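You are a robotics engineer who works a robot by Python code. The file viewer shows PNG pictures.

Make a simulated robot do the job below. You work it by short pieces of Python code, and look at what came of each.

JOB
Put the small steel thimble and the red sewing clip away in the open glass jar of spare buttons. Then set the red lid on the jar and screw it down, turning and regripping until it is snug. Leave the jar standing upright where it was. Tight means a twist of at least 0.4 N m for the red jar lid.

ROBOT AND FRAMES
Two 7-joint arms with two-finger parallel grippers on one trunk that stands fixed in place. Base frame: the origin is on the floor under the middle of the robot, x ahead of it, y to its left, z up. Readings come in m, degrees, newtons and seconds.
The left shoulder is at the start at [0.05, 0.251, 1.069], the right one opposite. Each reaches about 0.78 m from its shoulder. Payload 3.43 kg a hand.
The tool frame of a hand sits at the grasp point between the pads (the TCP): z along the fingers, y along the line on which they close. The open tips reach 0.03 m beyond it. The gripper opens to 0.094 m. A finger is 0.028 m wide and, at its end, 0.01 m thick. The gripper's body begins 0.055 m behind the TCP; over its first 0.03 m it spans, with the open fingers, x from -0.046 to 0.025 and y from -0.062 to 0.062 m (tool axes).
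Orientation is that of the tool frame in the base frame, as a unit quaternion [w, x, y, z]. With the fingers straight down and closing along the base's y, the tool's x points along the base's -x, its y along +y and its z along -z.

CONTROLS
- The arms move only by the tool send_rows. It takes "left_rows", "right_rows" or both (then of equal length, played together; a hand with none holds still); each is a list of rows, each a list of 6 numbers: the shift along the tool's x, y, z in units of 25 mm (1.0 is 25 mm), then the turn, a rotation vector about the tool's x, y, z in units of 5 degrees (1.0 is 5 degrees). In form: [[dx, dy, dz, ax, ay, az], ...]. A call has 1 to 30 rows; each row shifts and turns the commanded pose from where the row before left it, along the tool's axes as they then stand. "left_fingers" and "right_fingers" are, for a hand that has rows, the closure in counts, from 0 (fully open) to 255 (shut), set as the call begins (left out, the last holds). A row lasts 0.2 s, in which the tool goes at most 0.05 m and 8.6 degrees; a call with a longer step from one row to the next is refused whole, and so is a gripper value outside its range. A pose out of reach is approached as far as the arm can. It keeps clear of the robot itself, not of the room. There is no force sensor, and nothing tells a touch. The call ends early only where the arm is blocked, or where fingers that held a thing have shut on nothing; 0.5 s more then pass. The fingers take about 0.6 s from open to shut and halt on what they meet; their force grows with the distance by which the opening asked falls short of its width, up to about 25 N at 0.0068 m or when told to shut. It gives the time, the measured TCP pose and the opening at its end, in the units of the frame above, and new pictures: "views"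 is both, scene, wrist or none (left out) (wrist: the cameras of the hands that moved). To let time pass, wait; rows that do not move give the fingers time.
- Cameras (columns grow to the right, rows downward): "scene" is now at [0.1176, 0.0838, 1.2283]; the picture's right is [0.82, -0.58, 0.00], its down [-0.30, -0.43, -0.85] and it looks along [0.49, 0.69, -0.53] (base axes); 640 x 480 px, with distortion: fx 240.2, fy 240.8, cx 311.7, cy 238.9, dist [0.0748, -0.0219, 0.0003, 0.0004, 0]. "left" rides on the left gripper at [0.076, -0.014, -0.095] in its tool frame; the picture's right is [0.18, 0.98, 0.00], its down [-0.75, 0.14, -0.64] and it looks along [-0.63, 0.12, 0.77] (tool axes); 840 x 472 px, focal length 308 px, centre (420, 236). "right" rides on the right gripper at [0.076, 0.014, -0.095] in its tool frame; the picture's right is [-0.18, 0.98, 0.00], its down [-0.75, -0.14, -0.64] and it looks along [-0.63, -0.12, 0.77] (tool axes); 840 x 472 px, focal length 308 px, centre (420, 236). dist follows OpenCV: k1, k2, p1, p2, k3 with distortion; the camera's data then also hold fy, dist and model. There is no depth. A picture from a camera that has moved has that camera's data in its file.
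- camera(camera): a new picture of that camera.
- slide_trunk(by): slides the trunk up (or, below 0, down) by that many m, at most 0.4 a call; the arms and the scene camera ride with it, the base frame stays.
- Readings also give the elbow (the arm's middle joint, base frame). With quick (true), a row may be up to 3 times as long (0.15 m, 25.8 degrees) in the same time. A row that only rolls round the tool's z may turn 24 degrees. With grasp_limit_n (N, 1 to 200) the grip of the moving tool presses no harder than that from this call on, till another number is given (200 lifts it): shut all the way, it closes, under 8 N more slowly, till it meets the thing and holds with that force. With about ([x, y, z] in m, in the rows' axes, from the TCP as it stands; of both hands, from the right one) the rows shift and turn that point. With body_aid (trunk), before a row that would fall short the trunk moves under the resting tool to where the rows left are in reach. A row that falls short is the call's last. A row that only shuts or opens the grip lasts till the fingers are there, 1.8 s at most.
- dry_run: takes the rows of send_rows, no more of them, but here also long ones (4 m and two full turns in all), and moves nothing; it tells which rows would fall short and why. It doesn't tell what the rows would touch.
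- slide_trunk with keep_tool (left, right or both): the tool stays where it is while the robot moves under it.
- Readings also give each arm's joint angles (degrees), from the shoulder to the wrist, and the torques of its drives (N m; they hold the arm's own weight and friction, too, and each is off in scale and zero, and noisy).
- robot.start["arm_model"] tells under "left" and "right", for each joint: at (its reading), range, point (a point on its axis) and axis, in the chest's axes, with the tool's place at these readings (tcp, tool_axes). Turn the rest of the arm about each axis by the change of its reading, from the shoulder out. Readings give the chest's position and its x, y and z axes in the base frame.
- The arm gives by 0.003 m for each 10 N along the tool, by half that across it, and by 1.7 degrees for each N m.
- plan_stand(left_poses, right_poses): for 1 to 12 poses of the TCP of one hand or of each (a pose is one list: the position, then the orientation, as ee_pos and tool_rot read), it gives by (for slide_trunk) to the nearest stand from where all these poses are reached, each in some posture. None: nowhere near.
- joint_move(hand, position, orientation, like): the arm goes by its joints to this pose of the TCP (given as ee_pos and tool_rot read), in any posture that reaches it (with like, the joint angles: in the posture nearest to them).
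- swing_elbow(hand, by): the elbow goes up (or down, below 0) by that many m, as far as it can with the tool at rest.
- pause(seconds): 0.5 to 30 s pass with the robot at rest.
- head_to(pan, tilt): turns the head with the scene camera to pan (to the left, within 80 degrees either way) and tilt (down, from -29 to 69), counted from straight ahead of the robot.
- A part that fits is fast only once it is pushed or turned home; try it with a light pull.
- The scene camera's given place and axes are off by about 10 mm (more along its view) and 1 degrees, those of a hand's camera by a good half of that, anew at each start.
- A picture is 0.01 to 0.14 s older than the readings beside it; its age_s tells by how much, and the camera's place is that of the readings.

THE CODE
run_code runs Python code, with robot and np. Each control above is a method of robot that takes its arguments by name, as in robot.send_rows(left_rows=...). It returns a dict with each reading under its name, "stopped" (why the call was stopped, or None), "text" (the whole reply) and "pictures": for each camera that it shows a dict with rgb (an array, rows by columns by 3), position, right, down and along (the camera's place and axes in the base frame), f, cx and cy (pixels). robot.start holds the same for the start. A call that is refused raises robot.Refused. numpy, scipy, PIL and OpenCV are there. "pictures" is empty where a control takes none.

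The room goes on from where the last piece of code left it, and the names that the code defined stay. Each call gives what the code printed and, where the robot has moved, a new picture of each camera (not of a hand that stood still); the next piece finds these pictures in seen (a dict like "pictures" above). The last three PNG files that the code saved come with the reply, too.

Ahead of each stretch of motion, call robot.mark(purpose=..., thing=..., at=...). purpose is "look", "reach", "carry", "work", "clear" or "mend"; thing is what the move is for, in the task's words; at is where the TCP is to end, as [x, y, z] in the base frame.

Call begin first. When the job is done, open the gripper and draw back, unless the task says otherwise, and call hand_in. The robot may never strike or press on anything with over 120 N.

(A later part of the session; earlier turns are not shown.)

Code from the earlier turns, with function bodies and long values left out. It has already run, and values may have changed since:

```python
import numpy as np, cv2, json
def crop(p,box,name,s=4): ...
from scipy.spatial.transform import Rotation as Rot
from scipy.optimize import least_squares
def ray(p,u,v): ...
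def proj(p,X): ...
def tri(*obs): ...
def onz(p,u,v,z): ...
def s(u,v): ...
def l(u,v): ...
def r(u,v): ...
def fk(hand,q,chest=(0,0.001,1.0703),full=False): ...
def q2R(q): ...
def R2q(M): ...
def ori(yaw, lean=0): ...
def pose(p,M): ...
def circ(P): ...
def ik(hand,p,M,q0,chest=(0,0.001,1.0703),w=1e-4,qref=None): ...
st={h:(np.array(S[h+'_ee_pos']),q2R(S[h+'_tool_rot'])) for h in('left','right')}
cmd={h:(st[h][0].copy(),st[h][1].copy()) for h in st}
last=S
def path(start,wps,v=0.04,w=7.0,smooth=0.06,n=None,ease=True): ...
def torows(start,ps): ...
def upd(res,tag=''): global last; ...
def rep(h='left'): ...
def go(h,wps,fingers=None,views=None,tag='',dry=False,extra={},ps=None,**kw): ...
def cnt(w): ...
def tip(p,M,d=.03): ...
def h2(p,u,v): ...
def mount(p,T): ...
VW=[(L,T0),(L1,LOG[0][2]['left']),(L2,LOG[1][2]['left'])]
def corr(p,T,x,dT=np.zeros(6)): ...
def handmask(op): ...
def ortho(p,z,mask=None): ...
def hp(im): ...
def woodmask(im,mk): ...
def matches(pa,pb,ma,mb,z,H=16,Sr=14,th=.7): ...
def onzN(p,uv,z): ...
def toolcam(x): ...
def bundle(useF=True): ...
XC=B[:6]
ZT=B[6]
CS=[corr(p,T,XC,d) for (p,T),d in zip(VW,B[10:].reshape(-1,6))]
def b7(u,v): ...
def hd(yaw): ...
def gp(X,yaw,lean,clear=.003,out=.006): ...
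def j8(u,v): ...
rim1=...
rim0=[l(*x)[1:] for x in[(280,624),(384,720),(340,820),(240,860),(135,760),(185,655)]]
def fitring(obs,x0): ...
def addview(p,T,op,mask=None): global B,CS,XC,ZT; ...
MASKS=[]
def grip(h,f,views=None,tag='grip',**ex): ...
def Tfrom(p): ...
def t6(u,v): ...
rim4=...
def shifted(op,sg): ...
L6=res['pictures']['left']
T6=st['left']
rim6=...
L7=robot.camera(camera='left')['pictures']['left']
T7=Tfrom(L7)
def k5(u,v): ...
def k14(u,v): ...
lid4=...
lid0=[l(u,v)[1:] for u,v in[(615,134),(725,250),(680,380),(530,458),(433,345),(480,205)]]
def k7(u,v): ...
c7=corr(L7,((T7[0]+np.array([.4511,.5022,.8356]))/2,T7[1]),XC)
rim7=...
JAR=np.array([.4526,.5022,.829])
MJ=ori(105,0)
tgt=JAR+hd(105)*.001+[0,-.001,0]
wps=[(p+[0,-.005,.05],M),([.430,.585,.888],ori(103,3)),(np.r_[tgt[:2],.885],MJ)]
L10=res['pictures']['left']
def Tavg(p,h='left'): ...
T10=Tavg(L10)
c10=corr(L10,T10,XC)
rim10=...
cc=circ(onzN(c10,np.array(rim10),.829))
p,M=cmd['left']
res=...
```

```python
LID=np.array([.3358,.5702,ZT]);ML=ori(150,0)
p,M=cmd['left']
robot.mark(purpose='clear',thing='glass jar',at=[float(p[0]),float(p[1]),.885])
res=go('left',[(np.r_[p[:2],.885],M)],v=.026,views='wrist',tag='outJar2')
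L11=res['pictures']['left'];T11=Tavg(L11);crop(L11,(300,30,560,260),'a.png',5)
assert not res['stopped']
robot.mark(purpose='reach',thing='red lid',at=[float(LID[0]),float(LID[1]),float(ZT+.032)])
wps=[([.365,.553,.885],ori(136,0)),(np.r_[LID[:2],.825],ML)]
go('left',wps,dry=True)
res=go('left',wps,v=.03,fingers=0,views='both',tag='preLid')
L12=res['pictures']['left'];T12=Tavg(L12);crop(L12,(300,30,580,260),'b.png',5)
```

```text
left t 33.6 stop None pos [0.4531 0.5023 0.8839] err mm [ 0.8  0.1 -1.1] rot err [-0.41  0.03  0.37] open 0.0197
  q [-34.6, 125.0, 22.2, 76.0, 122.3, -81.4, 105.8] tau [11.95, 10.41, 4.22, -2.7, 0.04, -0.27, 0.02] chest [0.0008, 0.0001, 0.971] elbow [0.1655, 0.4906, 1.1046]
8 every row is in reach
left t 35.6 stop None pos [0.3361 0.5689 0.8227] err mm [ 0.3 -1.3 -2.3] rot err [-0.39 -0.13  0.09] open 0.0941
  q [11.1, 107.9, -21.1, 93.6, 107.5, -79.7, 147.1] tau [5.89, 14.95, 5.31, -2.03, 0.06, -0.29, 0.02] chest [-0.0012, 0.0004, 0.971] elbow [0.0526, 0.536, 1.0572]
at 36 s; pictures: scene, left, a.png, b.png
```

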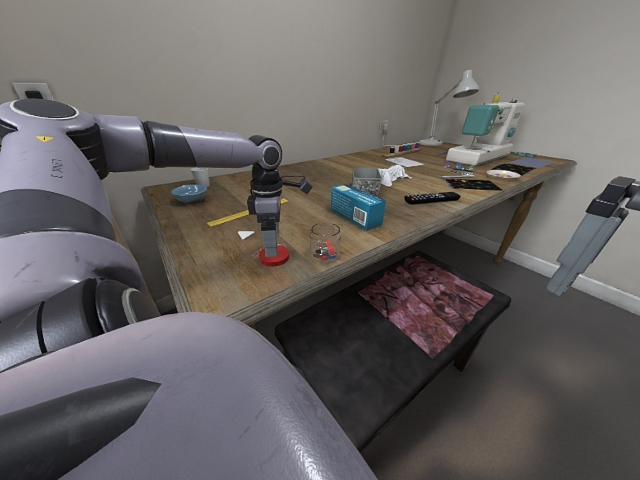

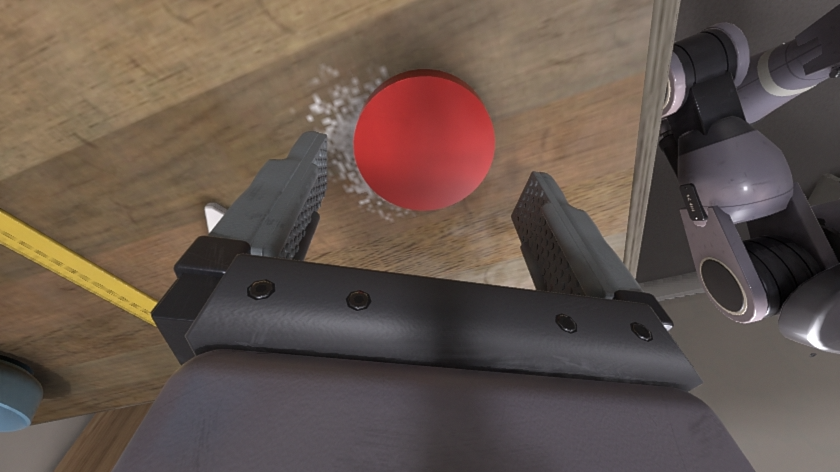

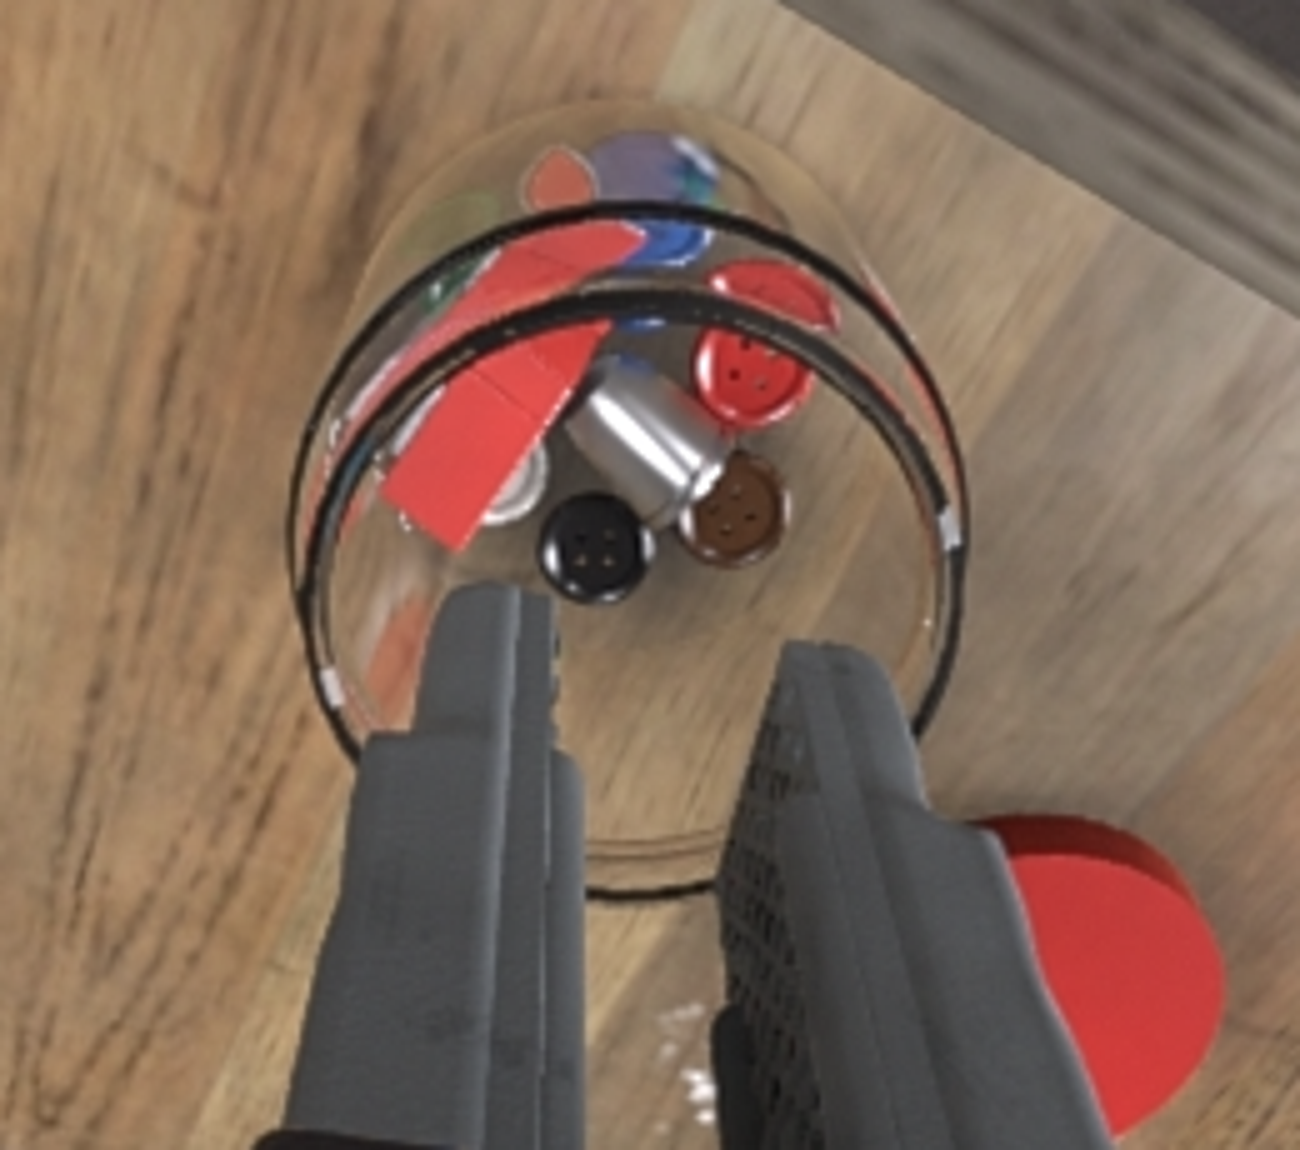

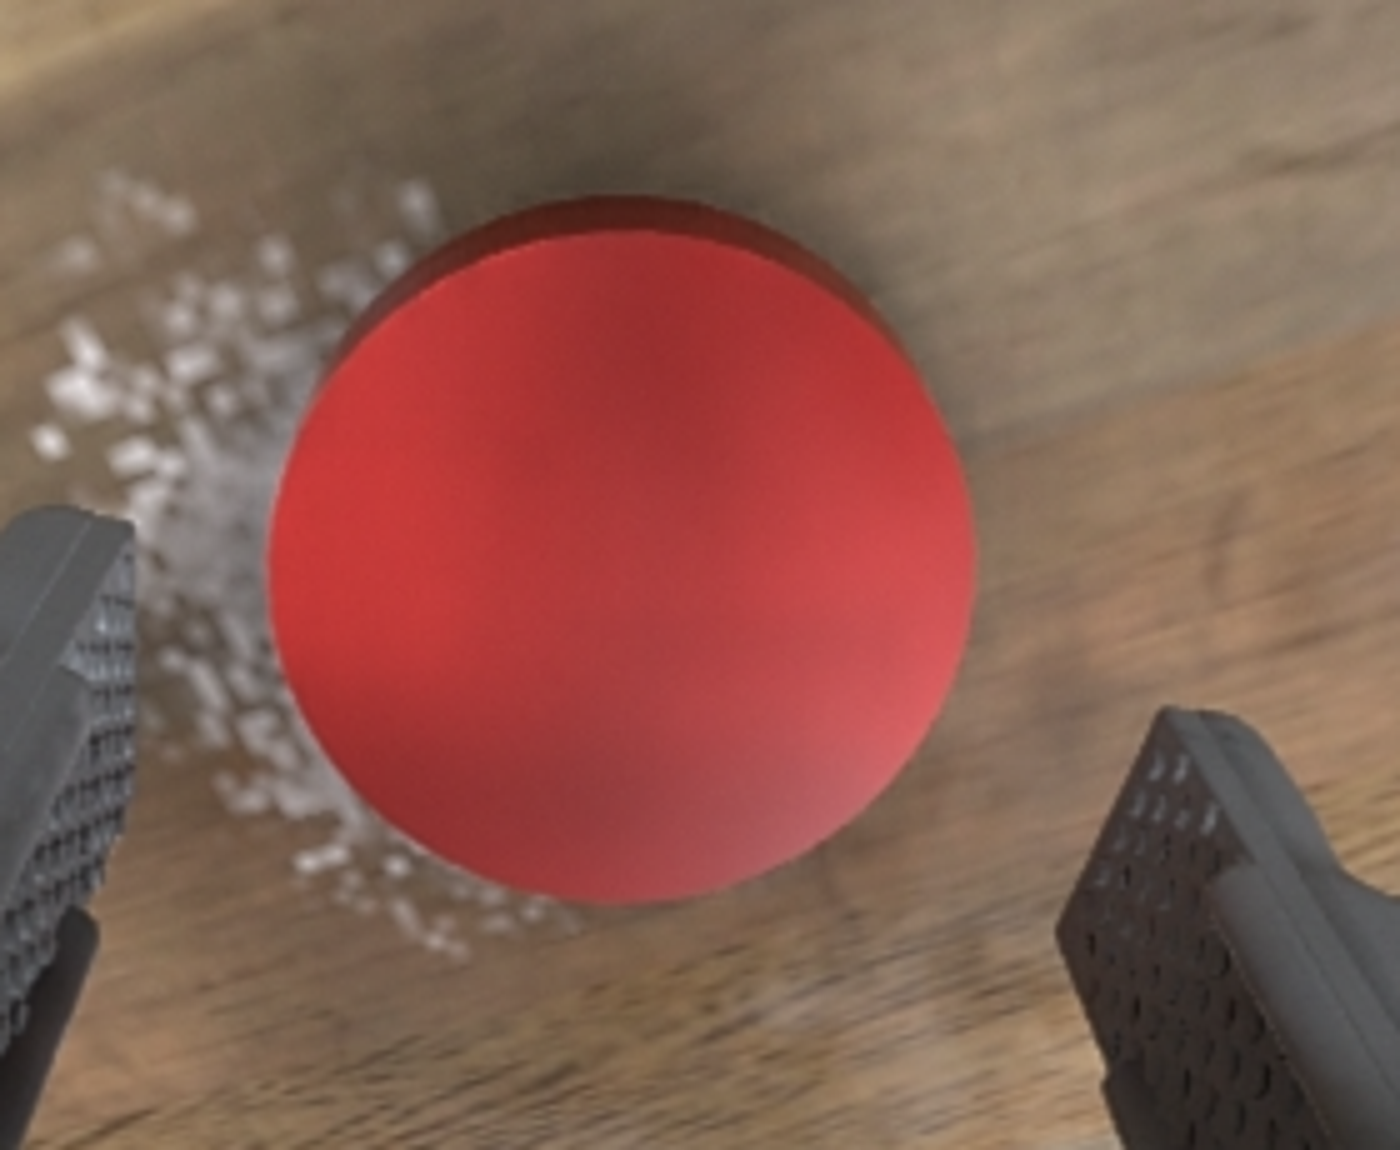

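```python
m=handmask(.0213);cv2.circle(m,(425,135),100,0,-1);c6=addview(L6,((Tfrom(L6)[0]+T6[0])/2,T6[1]),.0213,m)
m=handmask(.02);cv2.circle(m,(425,130),100,0,-1);c11=addview(L11,T11,.02,m)
c12=addview(L12,T12,.094);c11=CS[-2]
lid12=[(300+u/5-.5,30+v/5-.5) for u,v in[(620,229),(420,292),(305,430),(268,580),(310,730),(440,857),(630,906),(810,852),(935,715),(977,560),(930,400),(790,270)]]
print('lid',fitring([(CS[0],lid0),(CS[4],lid4),(c12,lid12)],[.33,.56,.77,.038]))
for z in(.763,.764,.765):print(z,circ(onzN(c12,np.array(lid12),z)),circ(onzN(CS[4],np.array(lid4),z)))
print('T12',T12[0],Tfrom(L12)[0])
rim11=[(300+u/5-.5,30+v/5-.5) for u,v in[(635,286),(435,352),(322,505),(297,615),(330,735),(640,902),(918,742),(961,610),(941,487),(815,338)]]
for z in(.828,.829,.83):print(z,circ(onzN(c11,np.array(rim11),z)))
print('old rim',fitring([(CS[0],rim0),(CS[1],rim1),(CS[4],rim4),(CS[6],rim6)],[.44,.5,.83,.034]))
```

```text
0 6 73; 1 6 44; 2 6 0; 3 6 0; 4 6 135; 5 6 23; cost 140.75312592260204 2821
[-0.0034 -0.0051 -0.0073 -0.0107 -0.0066 -0.0062  0.7507  0.0137  0.0305  0.0015]
[0.0004 0.0002 0.0008 0.0007 0.0007 0.0015 0.0008 0.0002 0.0007 0.0002]
[[-0.0002 -0.0001 -0.0005  0.0021 -0.0022 -0.0001]
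 [-0.0001 -0.0003 -0.0006 -0.0018 -0.002  -0.0007]
 [ 0.0003  0.0004 -0.0005 -0.0018  0.0006  0.0018]
 [-0.0004  0.0004 -0.0002 -0.0002  0.0001  0.0001]
 [ 0.0011  0.0002  0.0012  0.     -0.0014  0.0008]
 [-0.0012 -0.      0.0001 -0.0014  0.0011 -0.0015]
 [ 0.0005 -0.0005  0.0006  0.0005  0.0011 -0.001 ]]
0 7 17; 1 7 3; 2 7 12; 3 7 0; 4 7 45; 5 7 11; 6 7 75; cost 167.78770369545518 3153
[-0.0036 -0.0051 -0.007  -0.0108 -0.0065 -0.0064  0.7505  0.0136  0.0304  0.0014]
[0.0003 0.0002 0.0007 0.0006 0.0006 0.0014 0.0008 0.0002 0.0006 0.0002]
[[-0.0002 -0.     -0.0004  0.0023 -0.0024 -0.    ]
 [-0.0002 -0.0003 -0.0005 -0.0015 -0.0022 -0.0006]
 [ 0.0003  0.0003 -0.0004 -0.0017  0.0005  0.0019]
 [-0.0004  0.0003 -0.0001 -0.0001 -0.      0.0001]
 [ 0.0012  0.0002  0.0014  0.0002 -0.0015  0.0009]
 [-0.0011  0.0001  0.0002 -0.0013  0.001  -0.0015]
 [ 0.0006 -0.0004  0.0008  0.0005  0.001  -0.0009]
 [-0.0002 -0.0002 -0.001  -0.0011 -0.0004 -0.0005]]
0 8 38; 1 8 56; 2 8 45; 3 8 42; 4 8 1; 5 8 0; 6 8 8; 7 8 6; cost 186.77515891292126 3551
[-0.0034 -0.0052 -0.0072 -0.011  -0.0065 -0.0065  0.7508  0.0137  0.0305  0.0015]
[0.0003 0.0002 0.0007 0.0006 0.0006 0.0014 0.0007 0.0002 0.0006 0.0002]
[[-0.0001 -0.0002 -0.0004  0.0023 -0.0022 -0.0001]
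 [-0.0001 -0.0003 -0.0004 -0.0016 -0.0022 -0.0008]
 [ 0.0002  0.0004 -0.0002 -0.0017  0.0004  0.0016]
 [-0.0005  0.0004  0.     -0.0001 -0.0001 -0.0003]
 [ 0.0011  0.0002  0.0014  0.0003 -0.0015  0.0008]
 [-0.0012  0.0001  0.0003 -0.0014  0.0009 -0.0016]
 [ 0.0005 -0.0004  0.0008  0.0007  0.001  -0.0009]
 [-0.0003 -0.0003 -0.001  -0.0009 -0.0005 -0.0005]
 [ 0.0004  0.0003 -0.0004 -0.0009  0.      0.0011]]
lid (array([0.3364, 0.5693, 0.7636, 0.0391]), np.float64(0.33))
0.763 (array([0.3361, 0.5693]), np.float64(0.0784), np.float64(0.0002)) (array([0.3362, 0.5695]), np.float64(0.0784), np.float64(0.0002))
0.764 (array([0.3365, 0.5692]), np.float64(0.0779), np.float64(0.0002)) (array([0.3366, 0.569 ]), np.float64(0.0781), np.float64(0.0002))
0.765 (array([0.337 , 0.5691]), np.float64(0.0775), np.float64(0.0002)) (array([0.3371, 0.5685]), np.float64(0.0778), np.float64(0.0002))
T12 [0.3356 0.5686 0.8227] [0.3351 0.5683 0.8228]
0.828 (array([0.4524, 0.5031]), np.float64(0.0717), np.float64(0.0003))
0.829 (array([0.4527, 0.5027]), np.float64(0.0713), np.float64(0.0003))
0.83 (array([0.4529, 0.5023]), np.float64(0.0708), np.float64(0.0003))
old rim (array([0.4509, 0.5042, 0.8289, 0.0356]), np.float64(0.61))
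at 36 s; pictures: none, as the robot has not moved
```

```python
def rebias(dp,dr,h='left'):
    p,M=cmd[h];cmd[h]=(p+np.array(dp)/1000,Rot.from_rotvec(np.radians(dr)).as_matrix()@M)
rebias([.2,-1.0,-2.5],[-.38,-.05,.2])
LID=np.array([.3364,.5693,ZT]);JAR=np.array([.4527,.5027,.829])
res=go('left',[(np.r_[LID[:2],ZT+.0328],ML)],v=.014,views='wrist',tag='atLid')
L13=res['pictures']['left'];T13=Tavg(L13);print(T13[0]);crop(L13,(300,70,580,290),'b.png',5)
```

```text
left t 36.8 stop None pos [0.3362 0.5686 0.7846] err mm [-0.2 -0.7  1. ] rot err [0.5  0.1  0.09] open 0.0941
  q [8.7, 104.7, -22.9, 94.2, 103.5, -75.6, 148.5] tau [6.97, 15.37, 4.87, -1.43, 0.14, -0.04, 0.07] chest [-0.0012, 0.0004, 0.971] elbow [0.0563, 0.5384, 1.0428]
[0.3357 0.5691 0.7844]
at 37 s; pictures: scene, left, b.png
```

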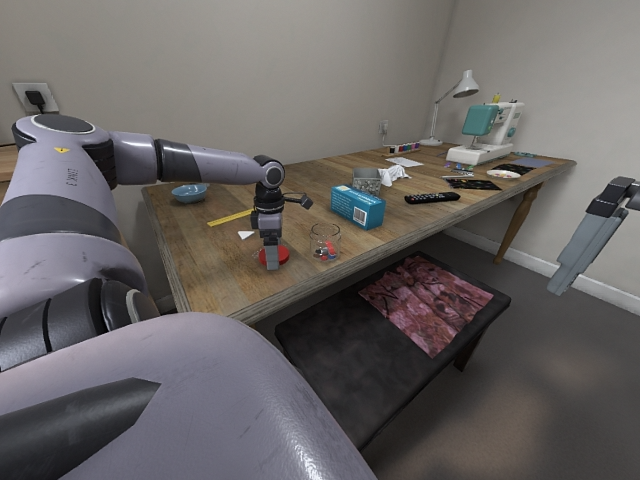

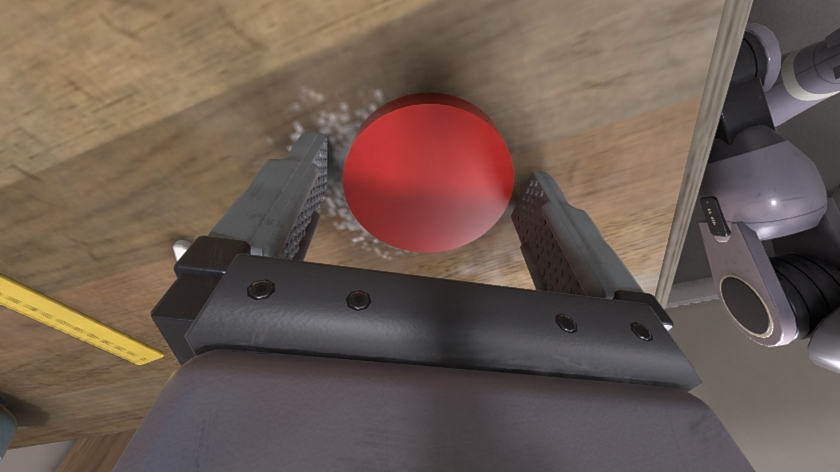

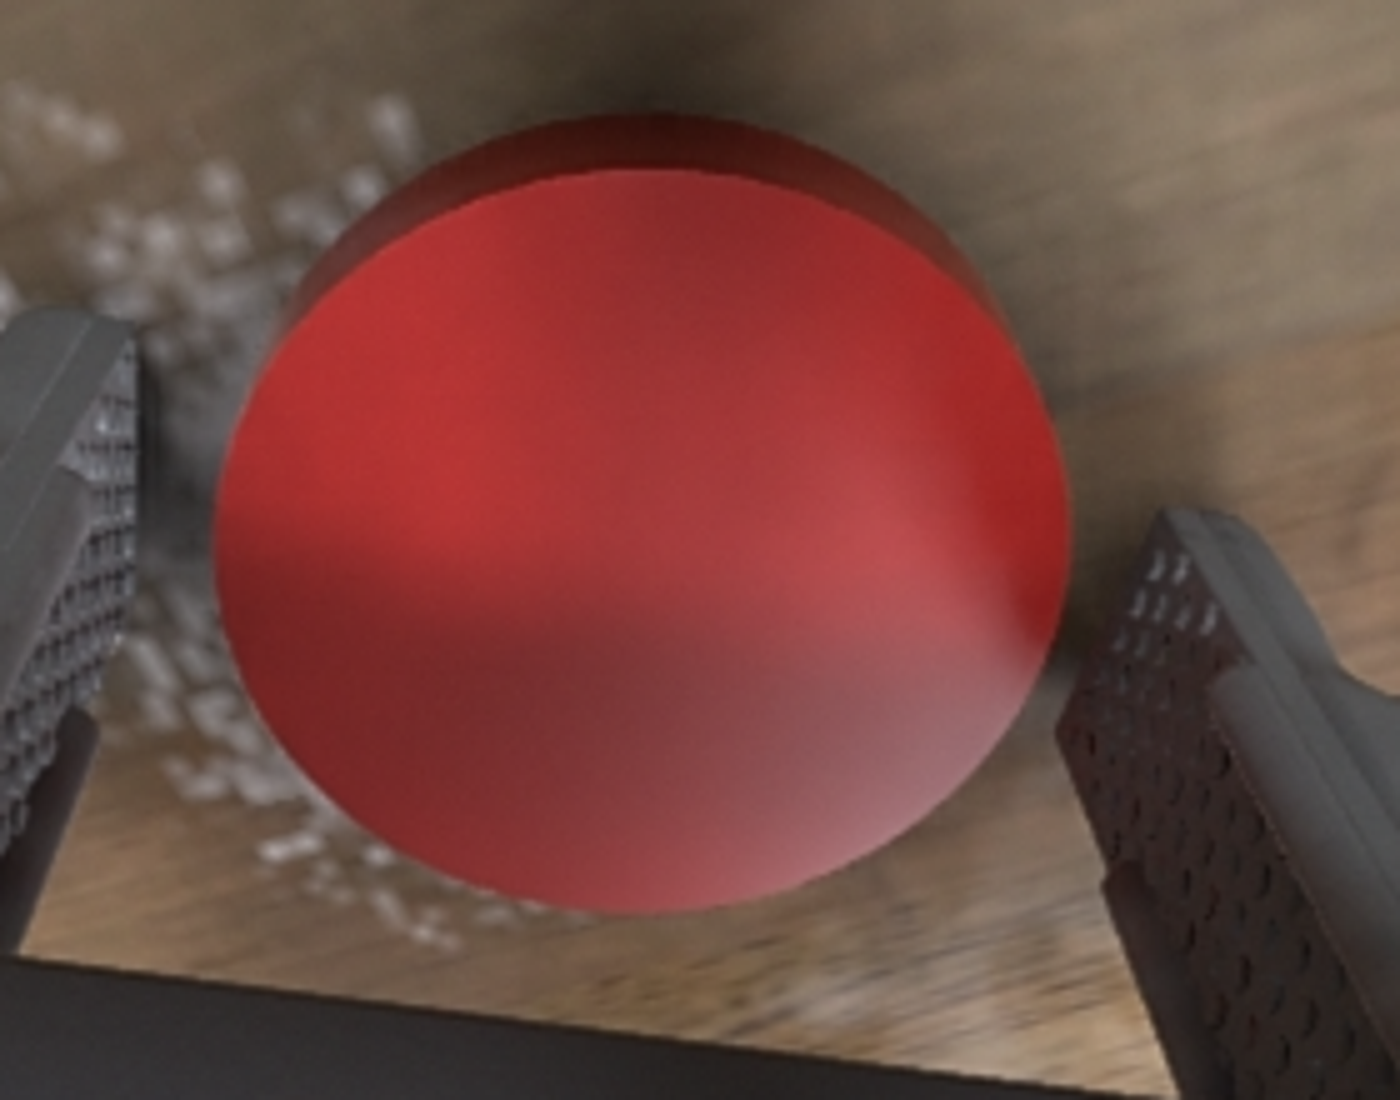

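```python
from scipy.ndimage import map_coordinates
def lidfit(p,v0=(0,0,.021,0,0),R_=.0391,H_=.0128,show=None,tilt=True):
    tc=toolcam(XC);im=cv2.GaussianBlur(p['rgb'].astype(np.float32),(0,0),.7)
    red=(im[...,0]-2*im[...,1]+im[...,2])/(im.sum(2)+30);lum=np.log(im[...,0]+5)
    def ring(v,a,dz=0,dr=0):
        Q=np.c_[(R_+dr)*np.cos(a),(R_+dr)*np.sin(a),np.full(len(a),dz)];return proj(tc,Rot.from_rotvec([v[3],v[4],0]).apply(Q)+v[:3])
    segs=[(np.radians(np.arange(115,246,4.)),0,red),(np.radians(np.arange(-45,36,4.)),0,lum),(np.radians(np.arange(-50,41,4.)),H_,red)]
    v=np.array(v0,float)
    for W in(6,3,2):
        E=[]
        for a,dz,ch in segs:
            c=ring(v,a,dz);t=ring(v,a+.01,dz)-c;n=np.c_[t[:,1],-t[:,0]];n/=np.linalg.norm(n,axis=1)[:,None]
            n*=np.sign(((ring(v,a,dz,.001)-c)*n).sum(1))[:,None]
            ss=np.arange(-W,W+.01,.1);Q=c[:,None]+n[:,None]*ss[None,:,None]
            pr=map_coordinates(ch,[Q[...,1],Q[...,0]],order=3);k=np.gradient(pr,axis=1).argmin(1)
            E.append((c+n*ss[k][:,None],n))
        r_=least_squares(lambda v:np.concatenate([((ring(v,a,dz)-e)*n).sum(1) for (a,dz,_),(e,n) in zip(segs,E)]+[v[3:]*(5 if tilt else 5e3)]),v,loss='soft_l1',f_scale=.3,x_scale=.001);v=r_.x
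    print('lid in tool mm',(v[:3]*1000).round(2),'tilt',np.degrees(v[3:]).round(2),'res',np.median(abs(r_.fun)).round(2))
    return v
lidfit(L13);lidfit(L13,tilt=False)
res=grip('left',255,'wrist',grasp_limit_n=200)
L14=res['pictures']['left'];LV=lidfit(L14);lidfit(L14,tilt=False);crop(L14,(300,70,580,290),'b.png',4)
```

```text
lid in tool mm [-0.08 -0.28 19.44] tilt [-1.47  1.  ] res 0.19
lid in tool mm [-0.21  0.11 20.1 ] tilt [-0.  0.] res 0.38
left t 37.9 stop None pos [0.336  0.5683 0.7848] err mm [-0.4 -1.   1.2] rot err [0.5  0.1  0.09] open 0.077
  q [8.9, 104.8, -23.1, 94.3, 103.6, -75.5, 148.5] tau [6.02, 14.01, 5.18, -1.77, 0.04, -0.14, 0.05] chest [-0.0012, 0.0004, 0.971] elbow [0.0563, 0.5384, 1.0428]
lid in tool mm [-0.14 -0.32 19.25] tilt [-1.49  1.05] res 0.19
lid in tool mm [-0.28  0.08 19.95] tilt [-0.  0.] res 0.39
at 38 s; pictures: scene, left, b.png
```

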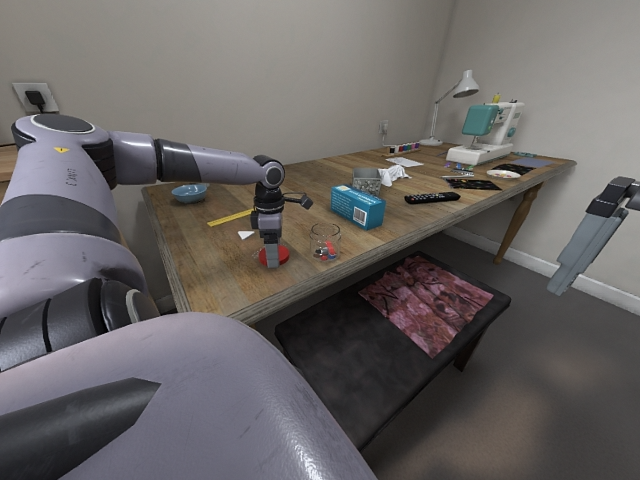

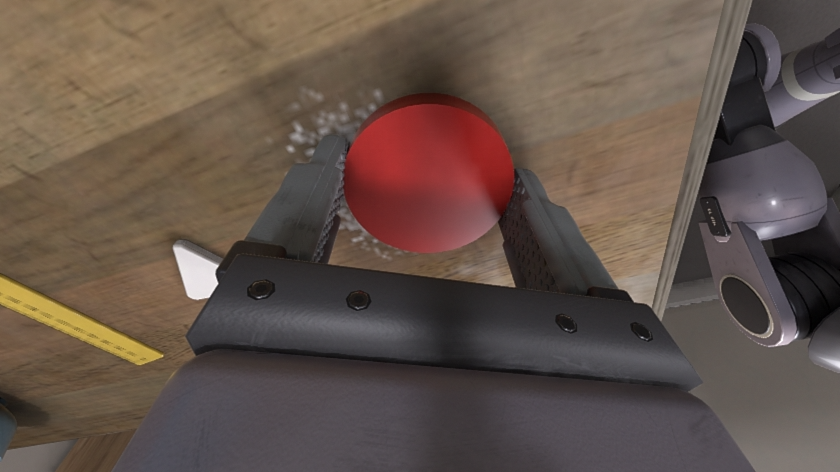

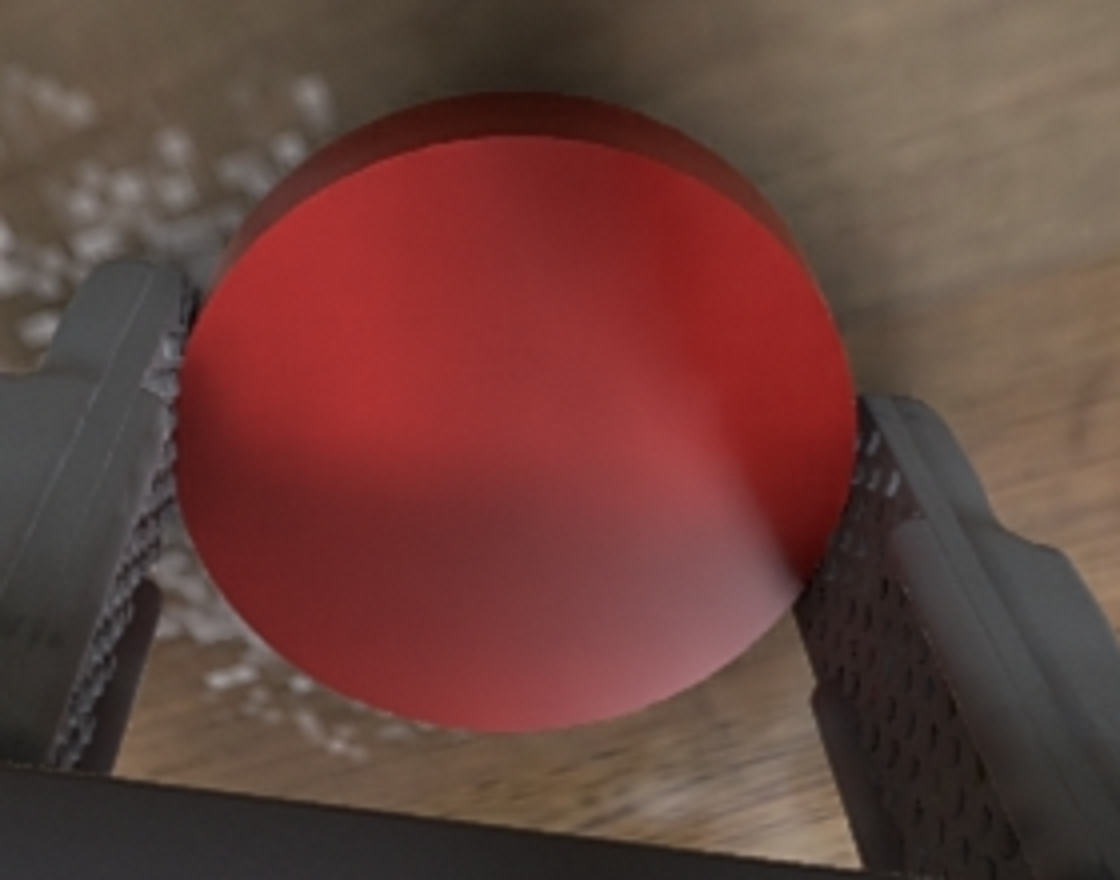

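```python
rebias([-.2,-.3,.8],[.2,.03,0])
p,M=cmd['left'];Y0=160.;MJ=ori(Y0,0);LB=.0338
robot.mark(purpose='carry',thing='red lid',at=[float(JAR[0]),float(JAR[1]),.855])
wps=[(p+[.008,-.005,.085],ori(153,0)),([.385,.541,.893],ori(156,0)),(np.r_[JAR[:2],.890],MJ),(np.r_[JAR[:2],.871],MJ)]
go('left',wps,dry=True)
ps=path(cmd['left'],wps,v=.028,smooth=.04);print(np.array([x[0] for x in ps]))
res=go('left',None,ps=ps,views='both',tag='lidOver')
L15=res['pictures']['left'];T15=Tavg(L15);print(T15[0],Tfrom(L15)[0],np.degrees(Rot.from_matrix(Tfrom(L15)[1]@MJ.T).as_rotvec()));lidfit(L15)
crop(L15,(300,30,580,290),'a.png',4);crop(res['pictures']['scene'],(290,195,360,270),'b.png',12)
```

```text
7 every row is in reach
[[0.3374 0.5682 0.7973]
 [0.3399 0.5667 0.8233]
 [0.3423 0.5652 0.8492]
 [0.3498 0.5609 0.8711]
 [0.369  0.55   0.8837]
 [0.3899 0.5382 0.892 ]
 [0.4125 0.5254 0.8918]
 [0.4351 0.5126 0.8907]
 [0.4514 0.5034 0.8826]
 [0.4527 0.5027 0.871 ]]
left t 40.4 stop None pos [0.4529 0.5021 0.8699] err mm [ 0.2 -0.6 -1.1] rot err [-0.34  0.06 -0.04] open 0.077
  q [-34.4, 126.7, 18.0, 76.7, 124.9, -77.9, 159.6] tau [12.09, 9.5, 4.15, -2.84, -0.05, -0.2, 0.0] chest [-0.0, -0.0004, 0.9694] elbow [0.1701, 0.4845, 1.1102]
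[0.453  0.5028 0.8705] [0.453  0.5034 0.8712] [-0.0701  0.1624 -0.1685]
lid in tool mm [-0.34 -0.25 19.65] tilt [-0.88  0.89] res 0.21
at 40 s; pictures: scene, left, a.png, b.png
```

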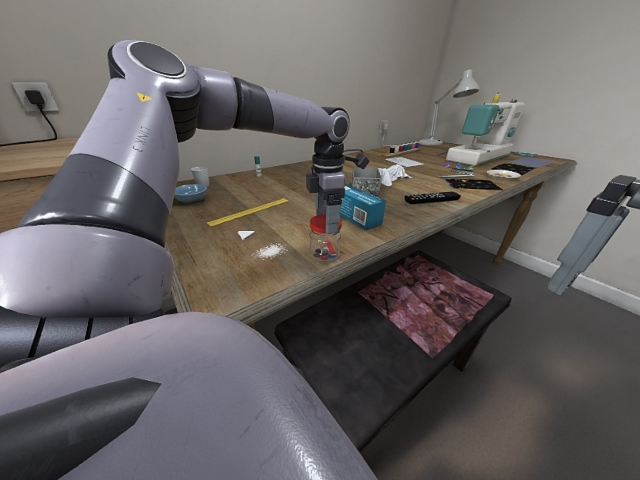

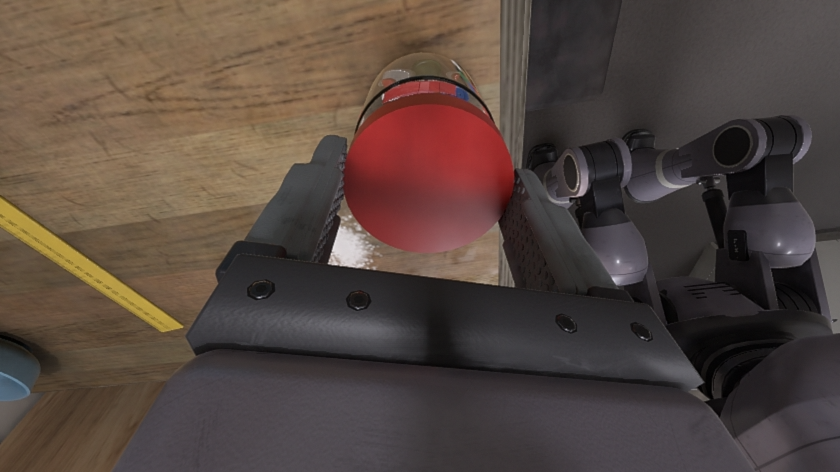

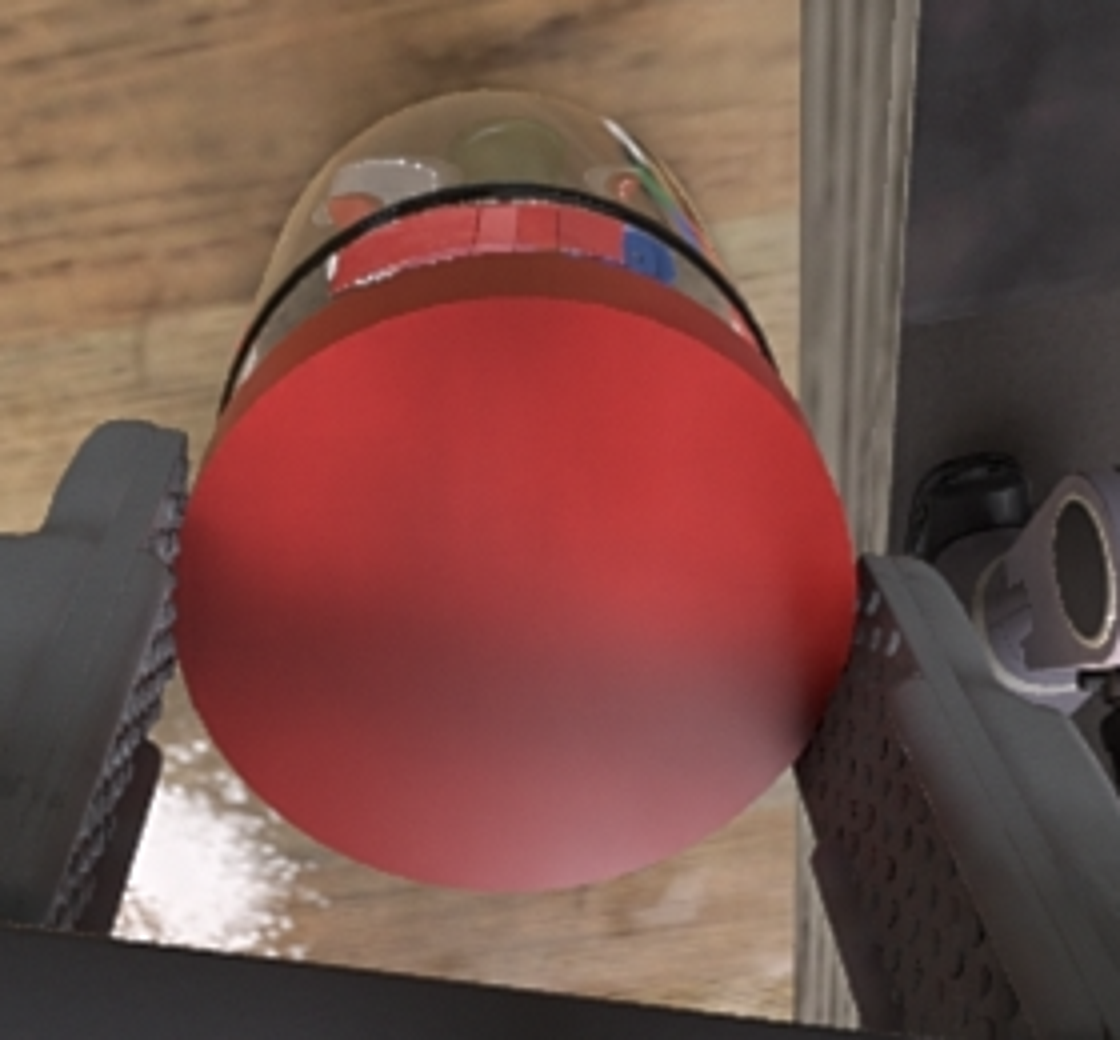

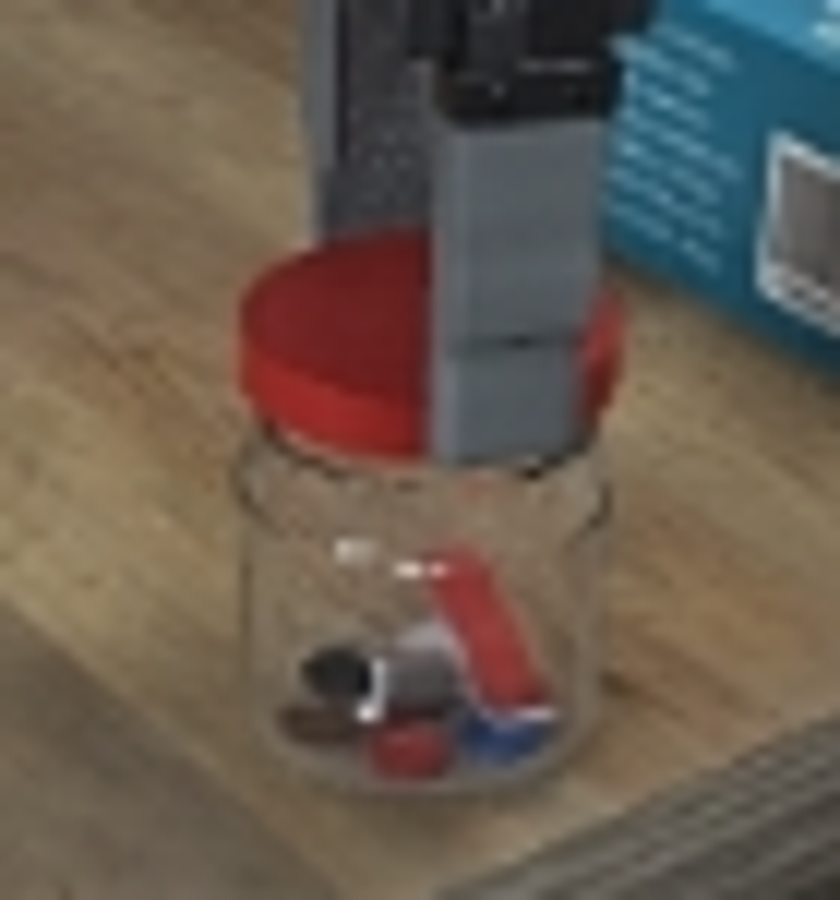

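```python
sh11=np.array([(300+u/5-.5,30+v/5-.5) for u,v in[(630,199),(460,251),(335,385),(286,540),(790,237),(910,355),(970,520)]])
sh15=np.array([(300+u/4-.5,30+v/4-.5) for u,v in[(218,410),(258,315),(360,222),(510,182),(630,209),(720,274),(778,368)]])
c15=corr(L15,T15,XC)
for z in(.811,.813,.815):
    a_=circ(onzN(c11,sh11,z));Q=onzN(c15,sh15,z)[:,:2]
    b_=least_squares(lambda v:np.linalg.norm(Q-v,axis=1)-a_[1]/2,JAR[:2]).x
    print(z,a_,circ(onzN(c15,sh15,z)),b_,'rel tcp mm',((b_-Tfrom(L15)[0][:2])*1000).round(1))
print(last['text'])
```

```text
0.811 (array([0.4519, 0.5034]), np.float64(0.0797), np.float64(0.0004)) (array([0.452 , 0.5041]), np.float64(0.0806), np.float64(0.0001)) [0.4525 0.504 ] rel tcp mm [-0.5  0.6]
0.813 (array([0.4524, 0.5027]), np.float64(0.0787), np.float64(0.0004)) (array([0.4529, 0.504 ]), np.float64(0.0796), np.float64(0.0001)) [0.4535 0.5039] rel tcp mm [0.5 0.5]
0.815 (array([0.4528, 0.5019]), np.float64(0.0778), np.float64(0.0004)) (array([0.4539, 0.5039]), np.float64(0.0786), np.float64(0.0001)) [0.4544 0.5038] rel tcp mm [1.4 0.4]
clock: 40.4
left_ee_pos: [0.4529, 0.5021, 0.8699]
left_tool_rot: [0.003, 0.985, -0.174, 0.0]
left_opening: 0.077
left_joint angles: [-34.4, 126.7, 18.0, 76.7, 124.9, -77.9, 159.6]
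left_joint torques: [12.09, 9.5, 4.15, -2.84, -0.05, -0.2, 0.0]
left_elbow: [0.1701, 0.4845, 1.1102]
right_ee_pos: [0.4, 0.0519, 0.9982]
right_tool_rot: [0.0, 0.001, 1.0, -0.001]
right_opening: 0.0942
right_joint angles: [109.4, -5.7, -71.4, 66.6, -77.8, 112.3, -102.1]
right_joint torques: [13.4, 2.37, 5.57, -1.07, 0.04, 0.04, -0.04]
right_elbow: [0.3241, -0.2054, 1.0744]
left joints allow a turn about the tool's z of: [330.0, -30.0]
trunk travel left (down, up): [-0.185, 0.246]
chest position: [-0.0, -0.0004, 0.9694]
chest axes: [[1.0, -0.0001, 0.0], [0.0001, 1.0, 0.0], [0.0, 0.0, 1.0]]
head pan, tilt: [54.7, 31.7]
at 40 s; pictures: none, as the robot has not moved
```

```python
TAU0=np.array([11.9,9.5,4.2,-2.75,0.03,-.22,.03])
def force(res=None):
    res=res or last
    pos,Rt,ps,ax=fk('left',res['left_joint angles'],res['chest position'],True)
    J=np.c_[np.cross(ax,pos-ps),ax];d=np.array(res['left_joint torques'])-TAU0;w=1/np.array([.5,.5,.25,.25,.08,.08,.03])
    A=np.r_[J*w[:,None],np.diag([.1,.1,.01,3,3,.1])];x=np.linalg.lstsq(A,np.r_[d*w,np.zeros(6)],rcond=None)[0]
    print('  F on world',x[:3].round(1),'M',x[3:].round(2));return x
CJ=JAR[:2]+[.0002,.0003]
res=go('left',[(np.r_[CJ,.859],MJ)],n=3,views='wrist',tag='lid1');F=force();lidfit(res['pictures']['left']);print(Tavg(res['pictures']['left'])[0])
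if F[2]>-5 and not res['stopped']:
    res=go('left',[(np.r_[CJ,.854],MJ)],n=2,views='wrist',tag='lid2');F=force();lidfit(res['pictures']['left']);print(Tavg(res['pictures']['left'])[0])
crop(res['pictures']['left'],(300,30,580,290),'a.png',4)
```

```text
left t 41.3 stop None pos [0.4531 0.5046 0.8624] err mm [0.2 1.6 3.4] rot err [ 0.02  0.11 -0.04] open 0.077
  q [-35.5, 126.6, 17.9, 77.0, 124.5, -76.6, 159.8] tau [10.1, 9.71, 3.29, -2.35, 0.11, 0.26, 0.04] chest [-0.0003, -0.0007, 0.9695] elbow [0.1725, 0.4852, 1.1076]
  F on world [ 3.2  0.  -5.1] M [-0.05  0.13  0.01]
lid in tool mm [-0.01 -0.36 18.91] tilt [-0.98  1.52] res 0.34
[0.4524 0.5043 0.862 ]
at 41 s; pictures: scene, left, a.png
```

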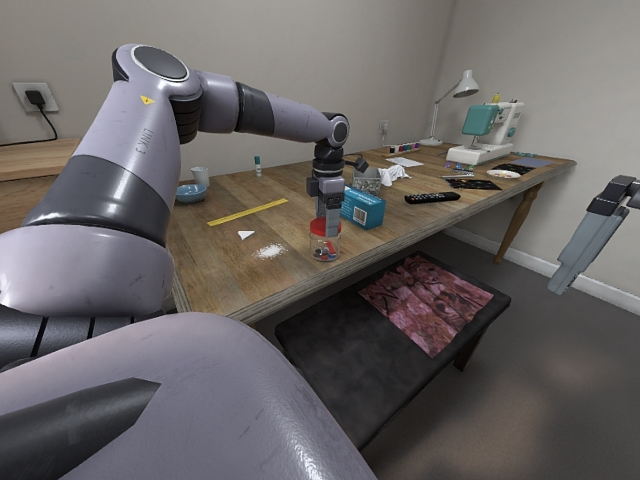

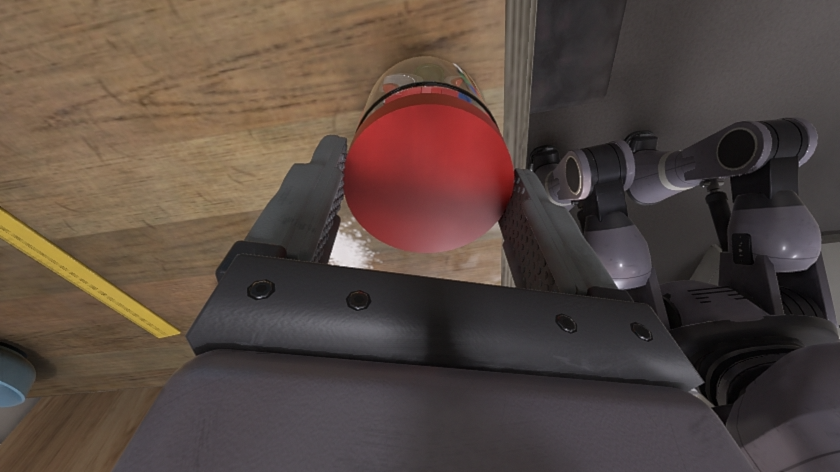

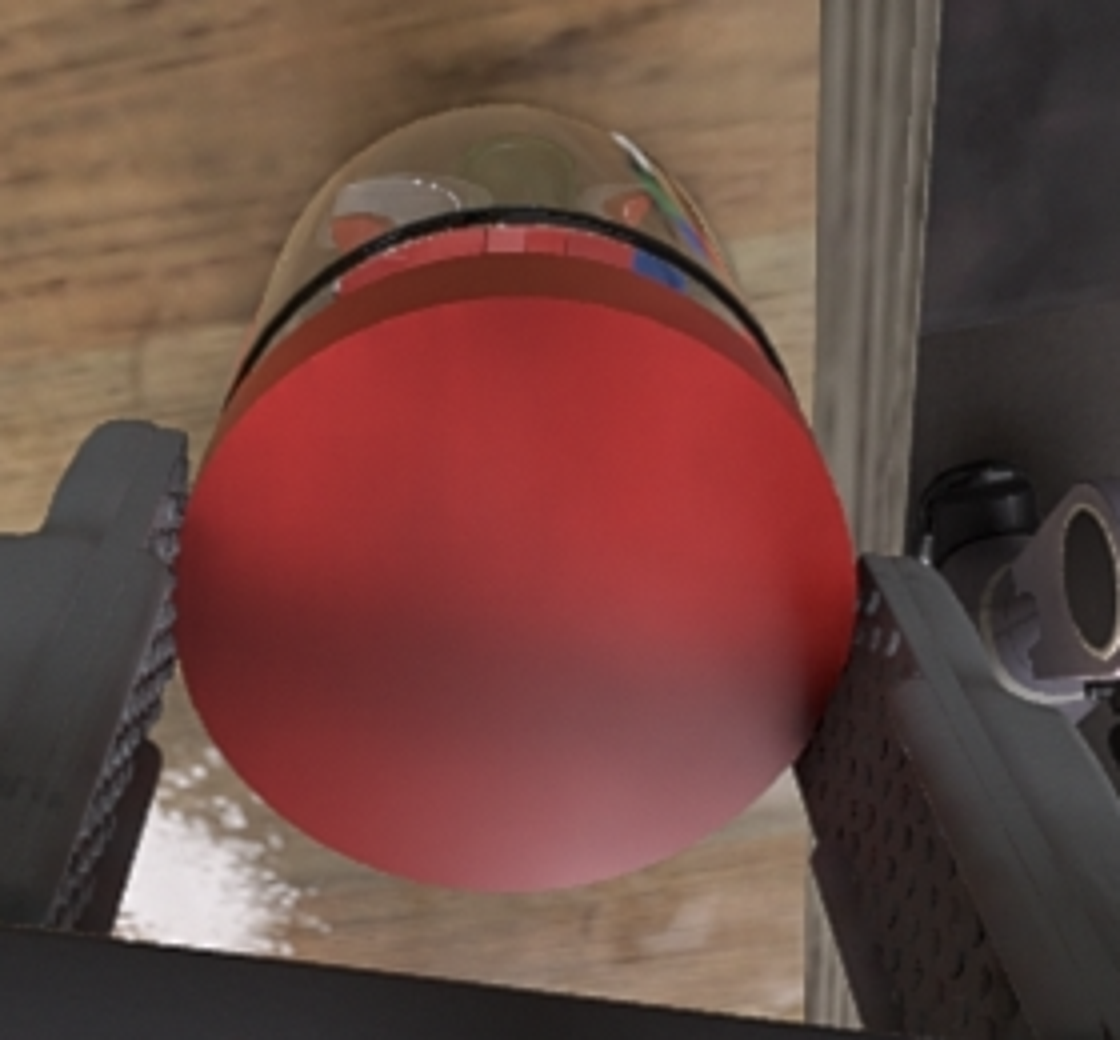

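```python
L16=res['pictures']['left'];T16=Tavg(L16)
def shoulder(p,zt,v0=(0,0),R_=.0392,ang=(-75,60)):
    # outer edge of the dark shoulder ring, in the tool frame at depth zt
    tc=toolcam(XC);g=cv2.GaussianBlur(p['rgb'].astype(np.float32).mean(2),(0,0),.5);a=np.radians(np.arange(ang[0],ang[1],2.))
    def ring(v,a,dr=0):return proj(tc,np.c_[v[0]+(R_+dr)*np.cos(a),v[1]+(R_+dr)*np.sin(a),np.full(len(a),zt)])
    v=np.array(v0,float)
    for W in(4,2.5):
        c=ring(v,a);t=ring(v,a+.01)-c;n=np.c_[t[:,1],-t[:,0]];n/=np.linalg.norm(n,axis=1)[:,None];n*=np.sign(((ring(v,a,.001)-c)*n).sum(1))[:,None]
        ss=np.arange(-W,W+.01,.1);Q=c[:,None]+n[:,None]*ss[None,:,None]
        k=np.gradient(map_coordinates(g,[Q[...,1],Q[...,0]],order=3),axis=1).argmax(1);e=c+n*ss[k][:,None]
        r_=least_squares(lambda v:((ring(v,a)-e)*n).sum(1),v,loss='soft_l1',f_scale=.3,x_scale=.001);v=r_.x
    return v,np.median(abs(r_.fun))
def locate(p,T,op=.077,refs=None):
    m=handmask(op);cv2.ellipse(m,(428,150),(105,115),0,0,360,0,-1);cn=corr(p,T,XC);XS=[];US=[]
    for a in (refs or range(len(VW))):
        mm=matches(CS[a],cn,MASKS[a],m,ZT,Sr=6)
        if len(mm):XS.append(onzN(CS[a],mm[:,:2],ZT));US.append(mm[:,2:])
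    XS=np.vstack(XS);US=np.vstack(US)
    def f(d):
        e=(proj(corr(p,T,XC,d),XS)-US).ravel()/.6
        return np.r_[np.sign(e)*np.sqrt(np.log1p(e*e)),d[:3]/.0007,d[3:]/.002]
    d=least_squares(f,np.zeros(6),x_scale=.001).x
    return (T[0]+d[:3],Rot.from_rotvec(d[3:]).as_matrix()@T[1]),len(XS)
ms=[mount(p,T) for p,T in VW];MP=np.mean([m[0] for m in ms],0);MR=Rot.from_matrix([m[1] for m in ms]).mean().as_matrix()
for nm,p,op in(('11',L11,.02),('15',L15,.077),('16',L16,.077)):
    T,n=locate(p,Tfrom(p),op)
    print(nm,T[0],n,'axis',np.degrees(T[1][:2,2]).round(2))
    for zs in(.812,.813,.814):
        v,e=shoulder(p,T[0][2]-zs);print('   ',zs,'jar in tool mm',(v*1000).round(2),round(e,2),'world',T[0]+T[1]@np.r_[v,T[0][2]-zs])
crop(seen['scene'],(290,195,360,270),'b.png',12)
```

```text
11 [0.4522 0.5028 0.8828] 321 axis [-0.02 -0.27]
    0.812 jar in tool mm [ 0.23 -0.37] 0.11 world [0.4526 0.5023 0.812 ]
    0.813 jar in tool mm [ 0.39 -0.45] 0.09 world [0.4527 0.5022 0.813 ]
    0.814 jar in tool mm [ 0.54 -0.51] 0.1 world [0.4528 0.502  0.814 ]
15 [0.4526 0.5024 0.8709] 230 axis [-0.03 -0.26]
    0.812 jar in tool mm [ 0.37 -0.63] 0.2 world [0.4531 0.5026 0.812 ]
    0.813 jar in tool mm [ 0.54 -0.7 ] 0.11 world [0.4533 0.5026 0.813 ]
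    0.814 jar in tool mm [ 0.72 -0.77] 0.07 world [0.4535 0.5026 0.814 ]
16 [0.4529 0.5028 0.8618] 357 axis [ 0.1  -0.05]
    0.812 jar in tool mm [0.12 0.14] 0.2 world [0.453  0.5026 0.812 ]
    0.813 jar in tool mm [0.31 0.05] 0.1 world [0.4532 0.5026 0.813 ]
    0.814 jar in tool mm [ 0.49 -0.03] 0.09 world [0.4534 0.5027 0.814 ]
at 41 s; pictures: b.png
```

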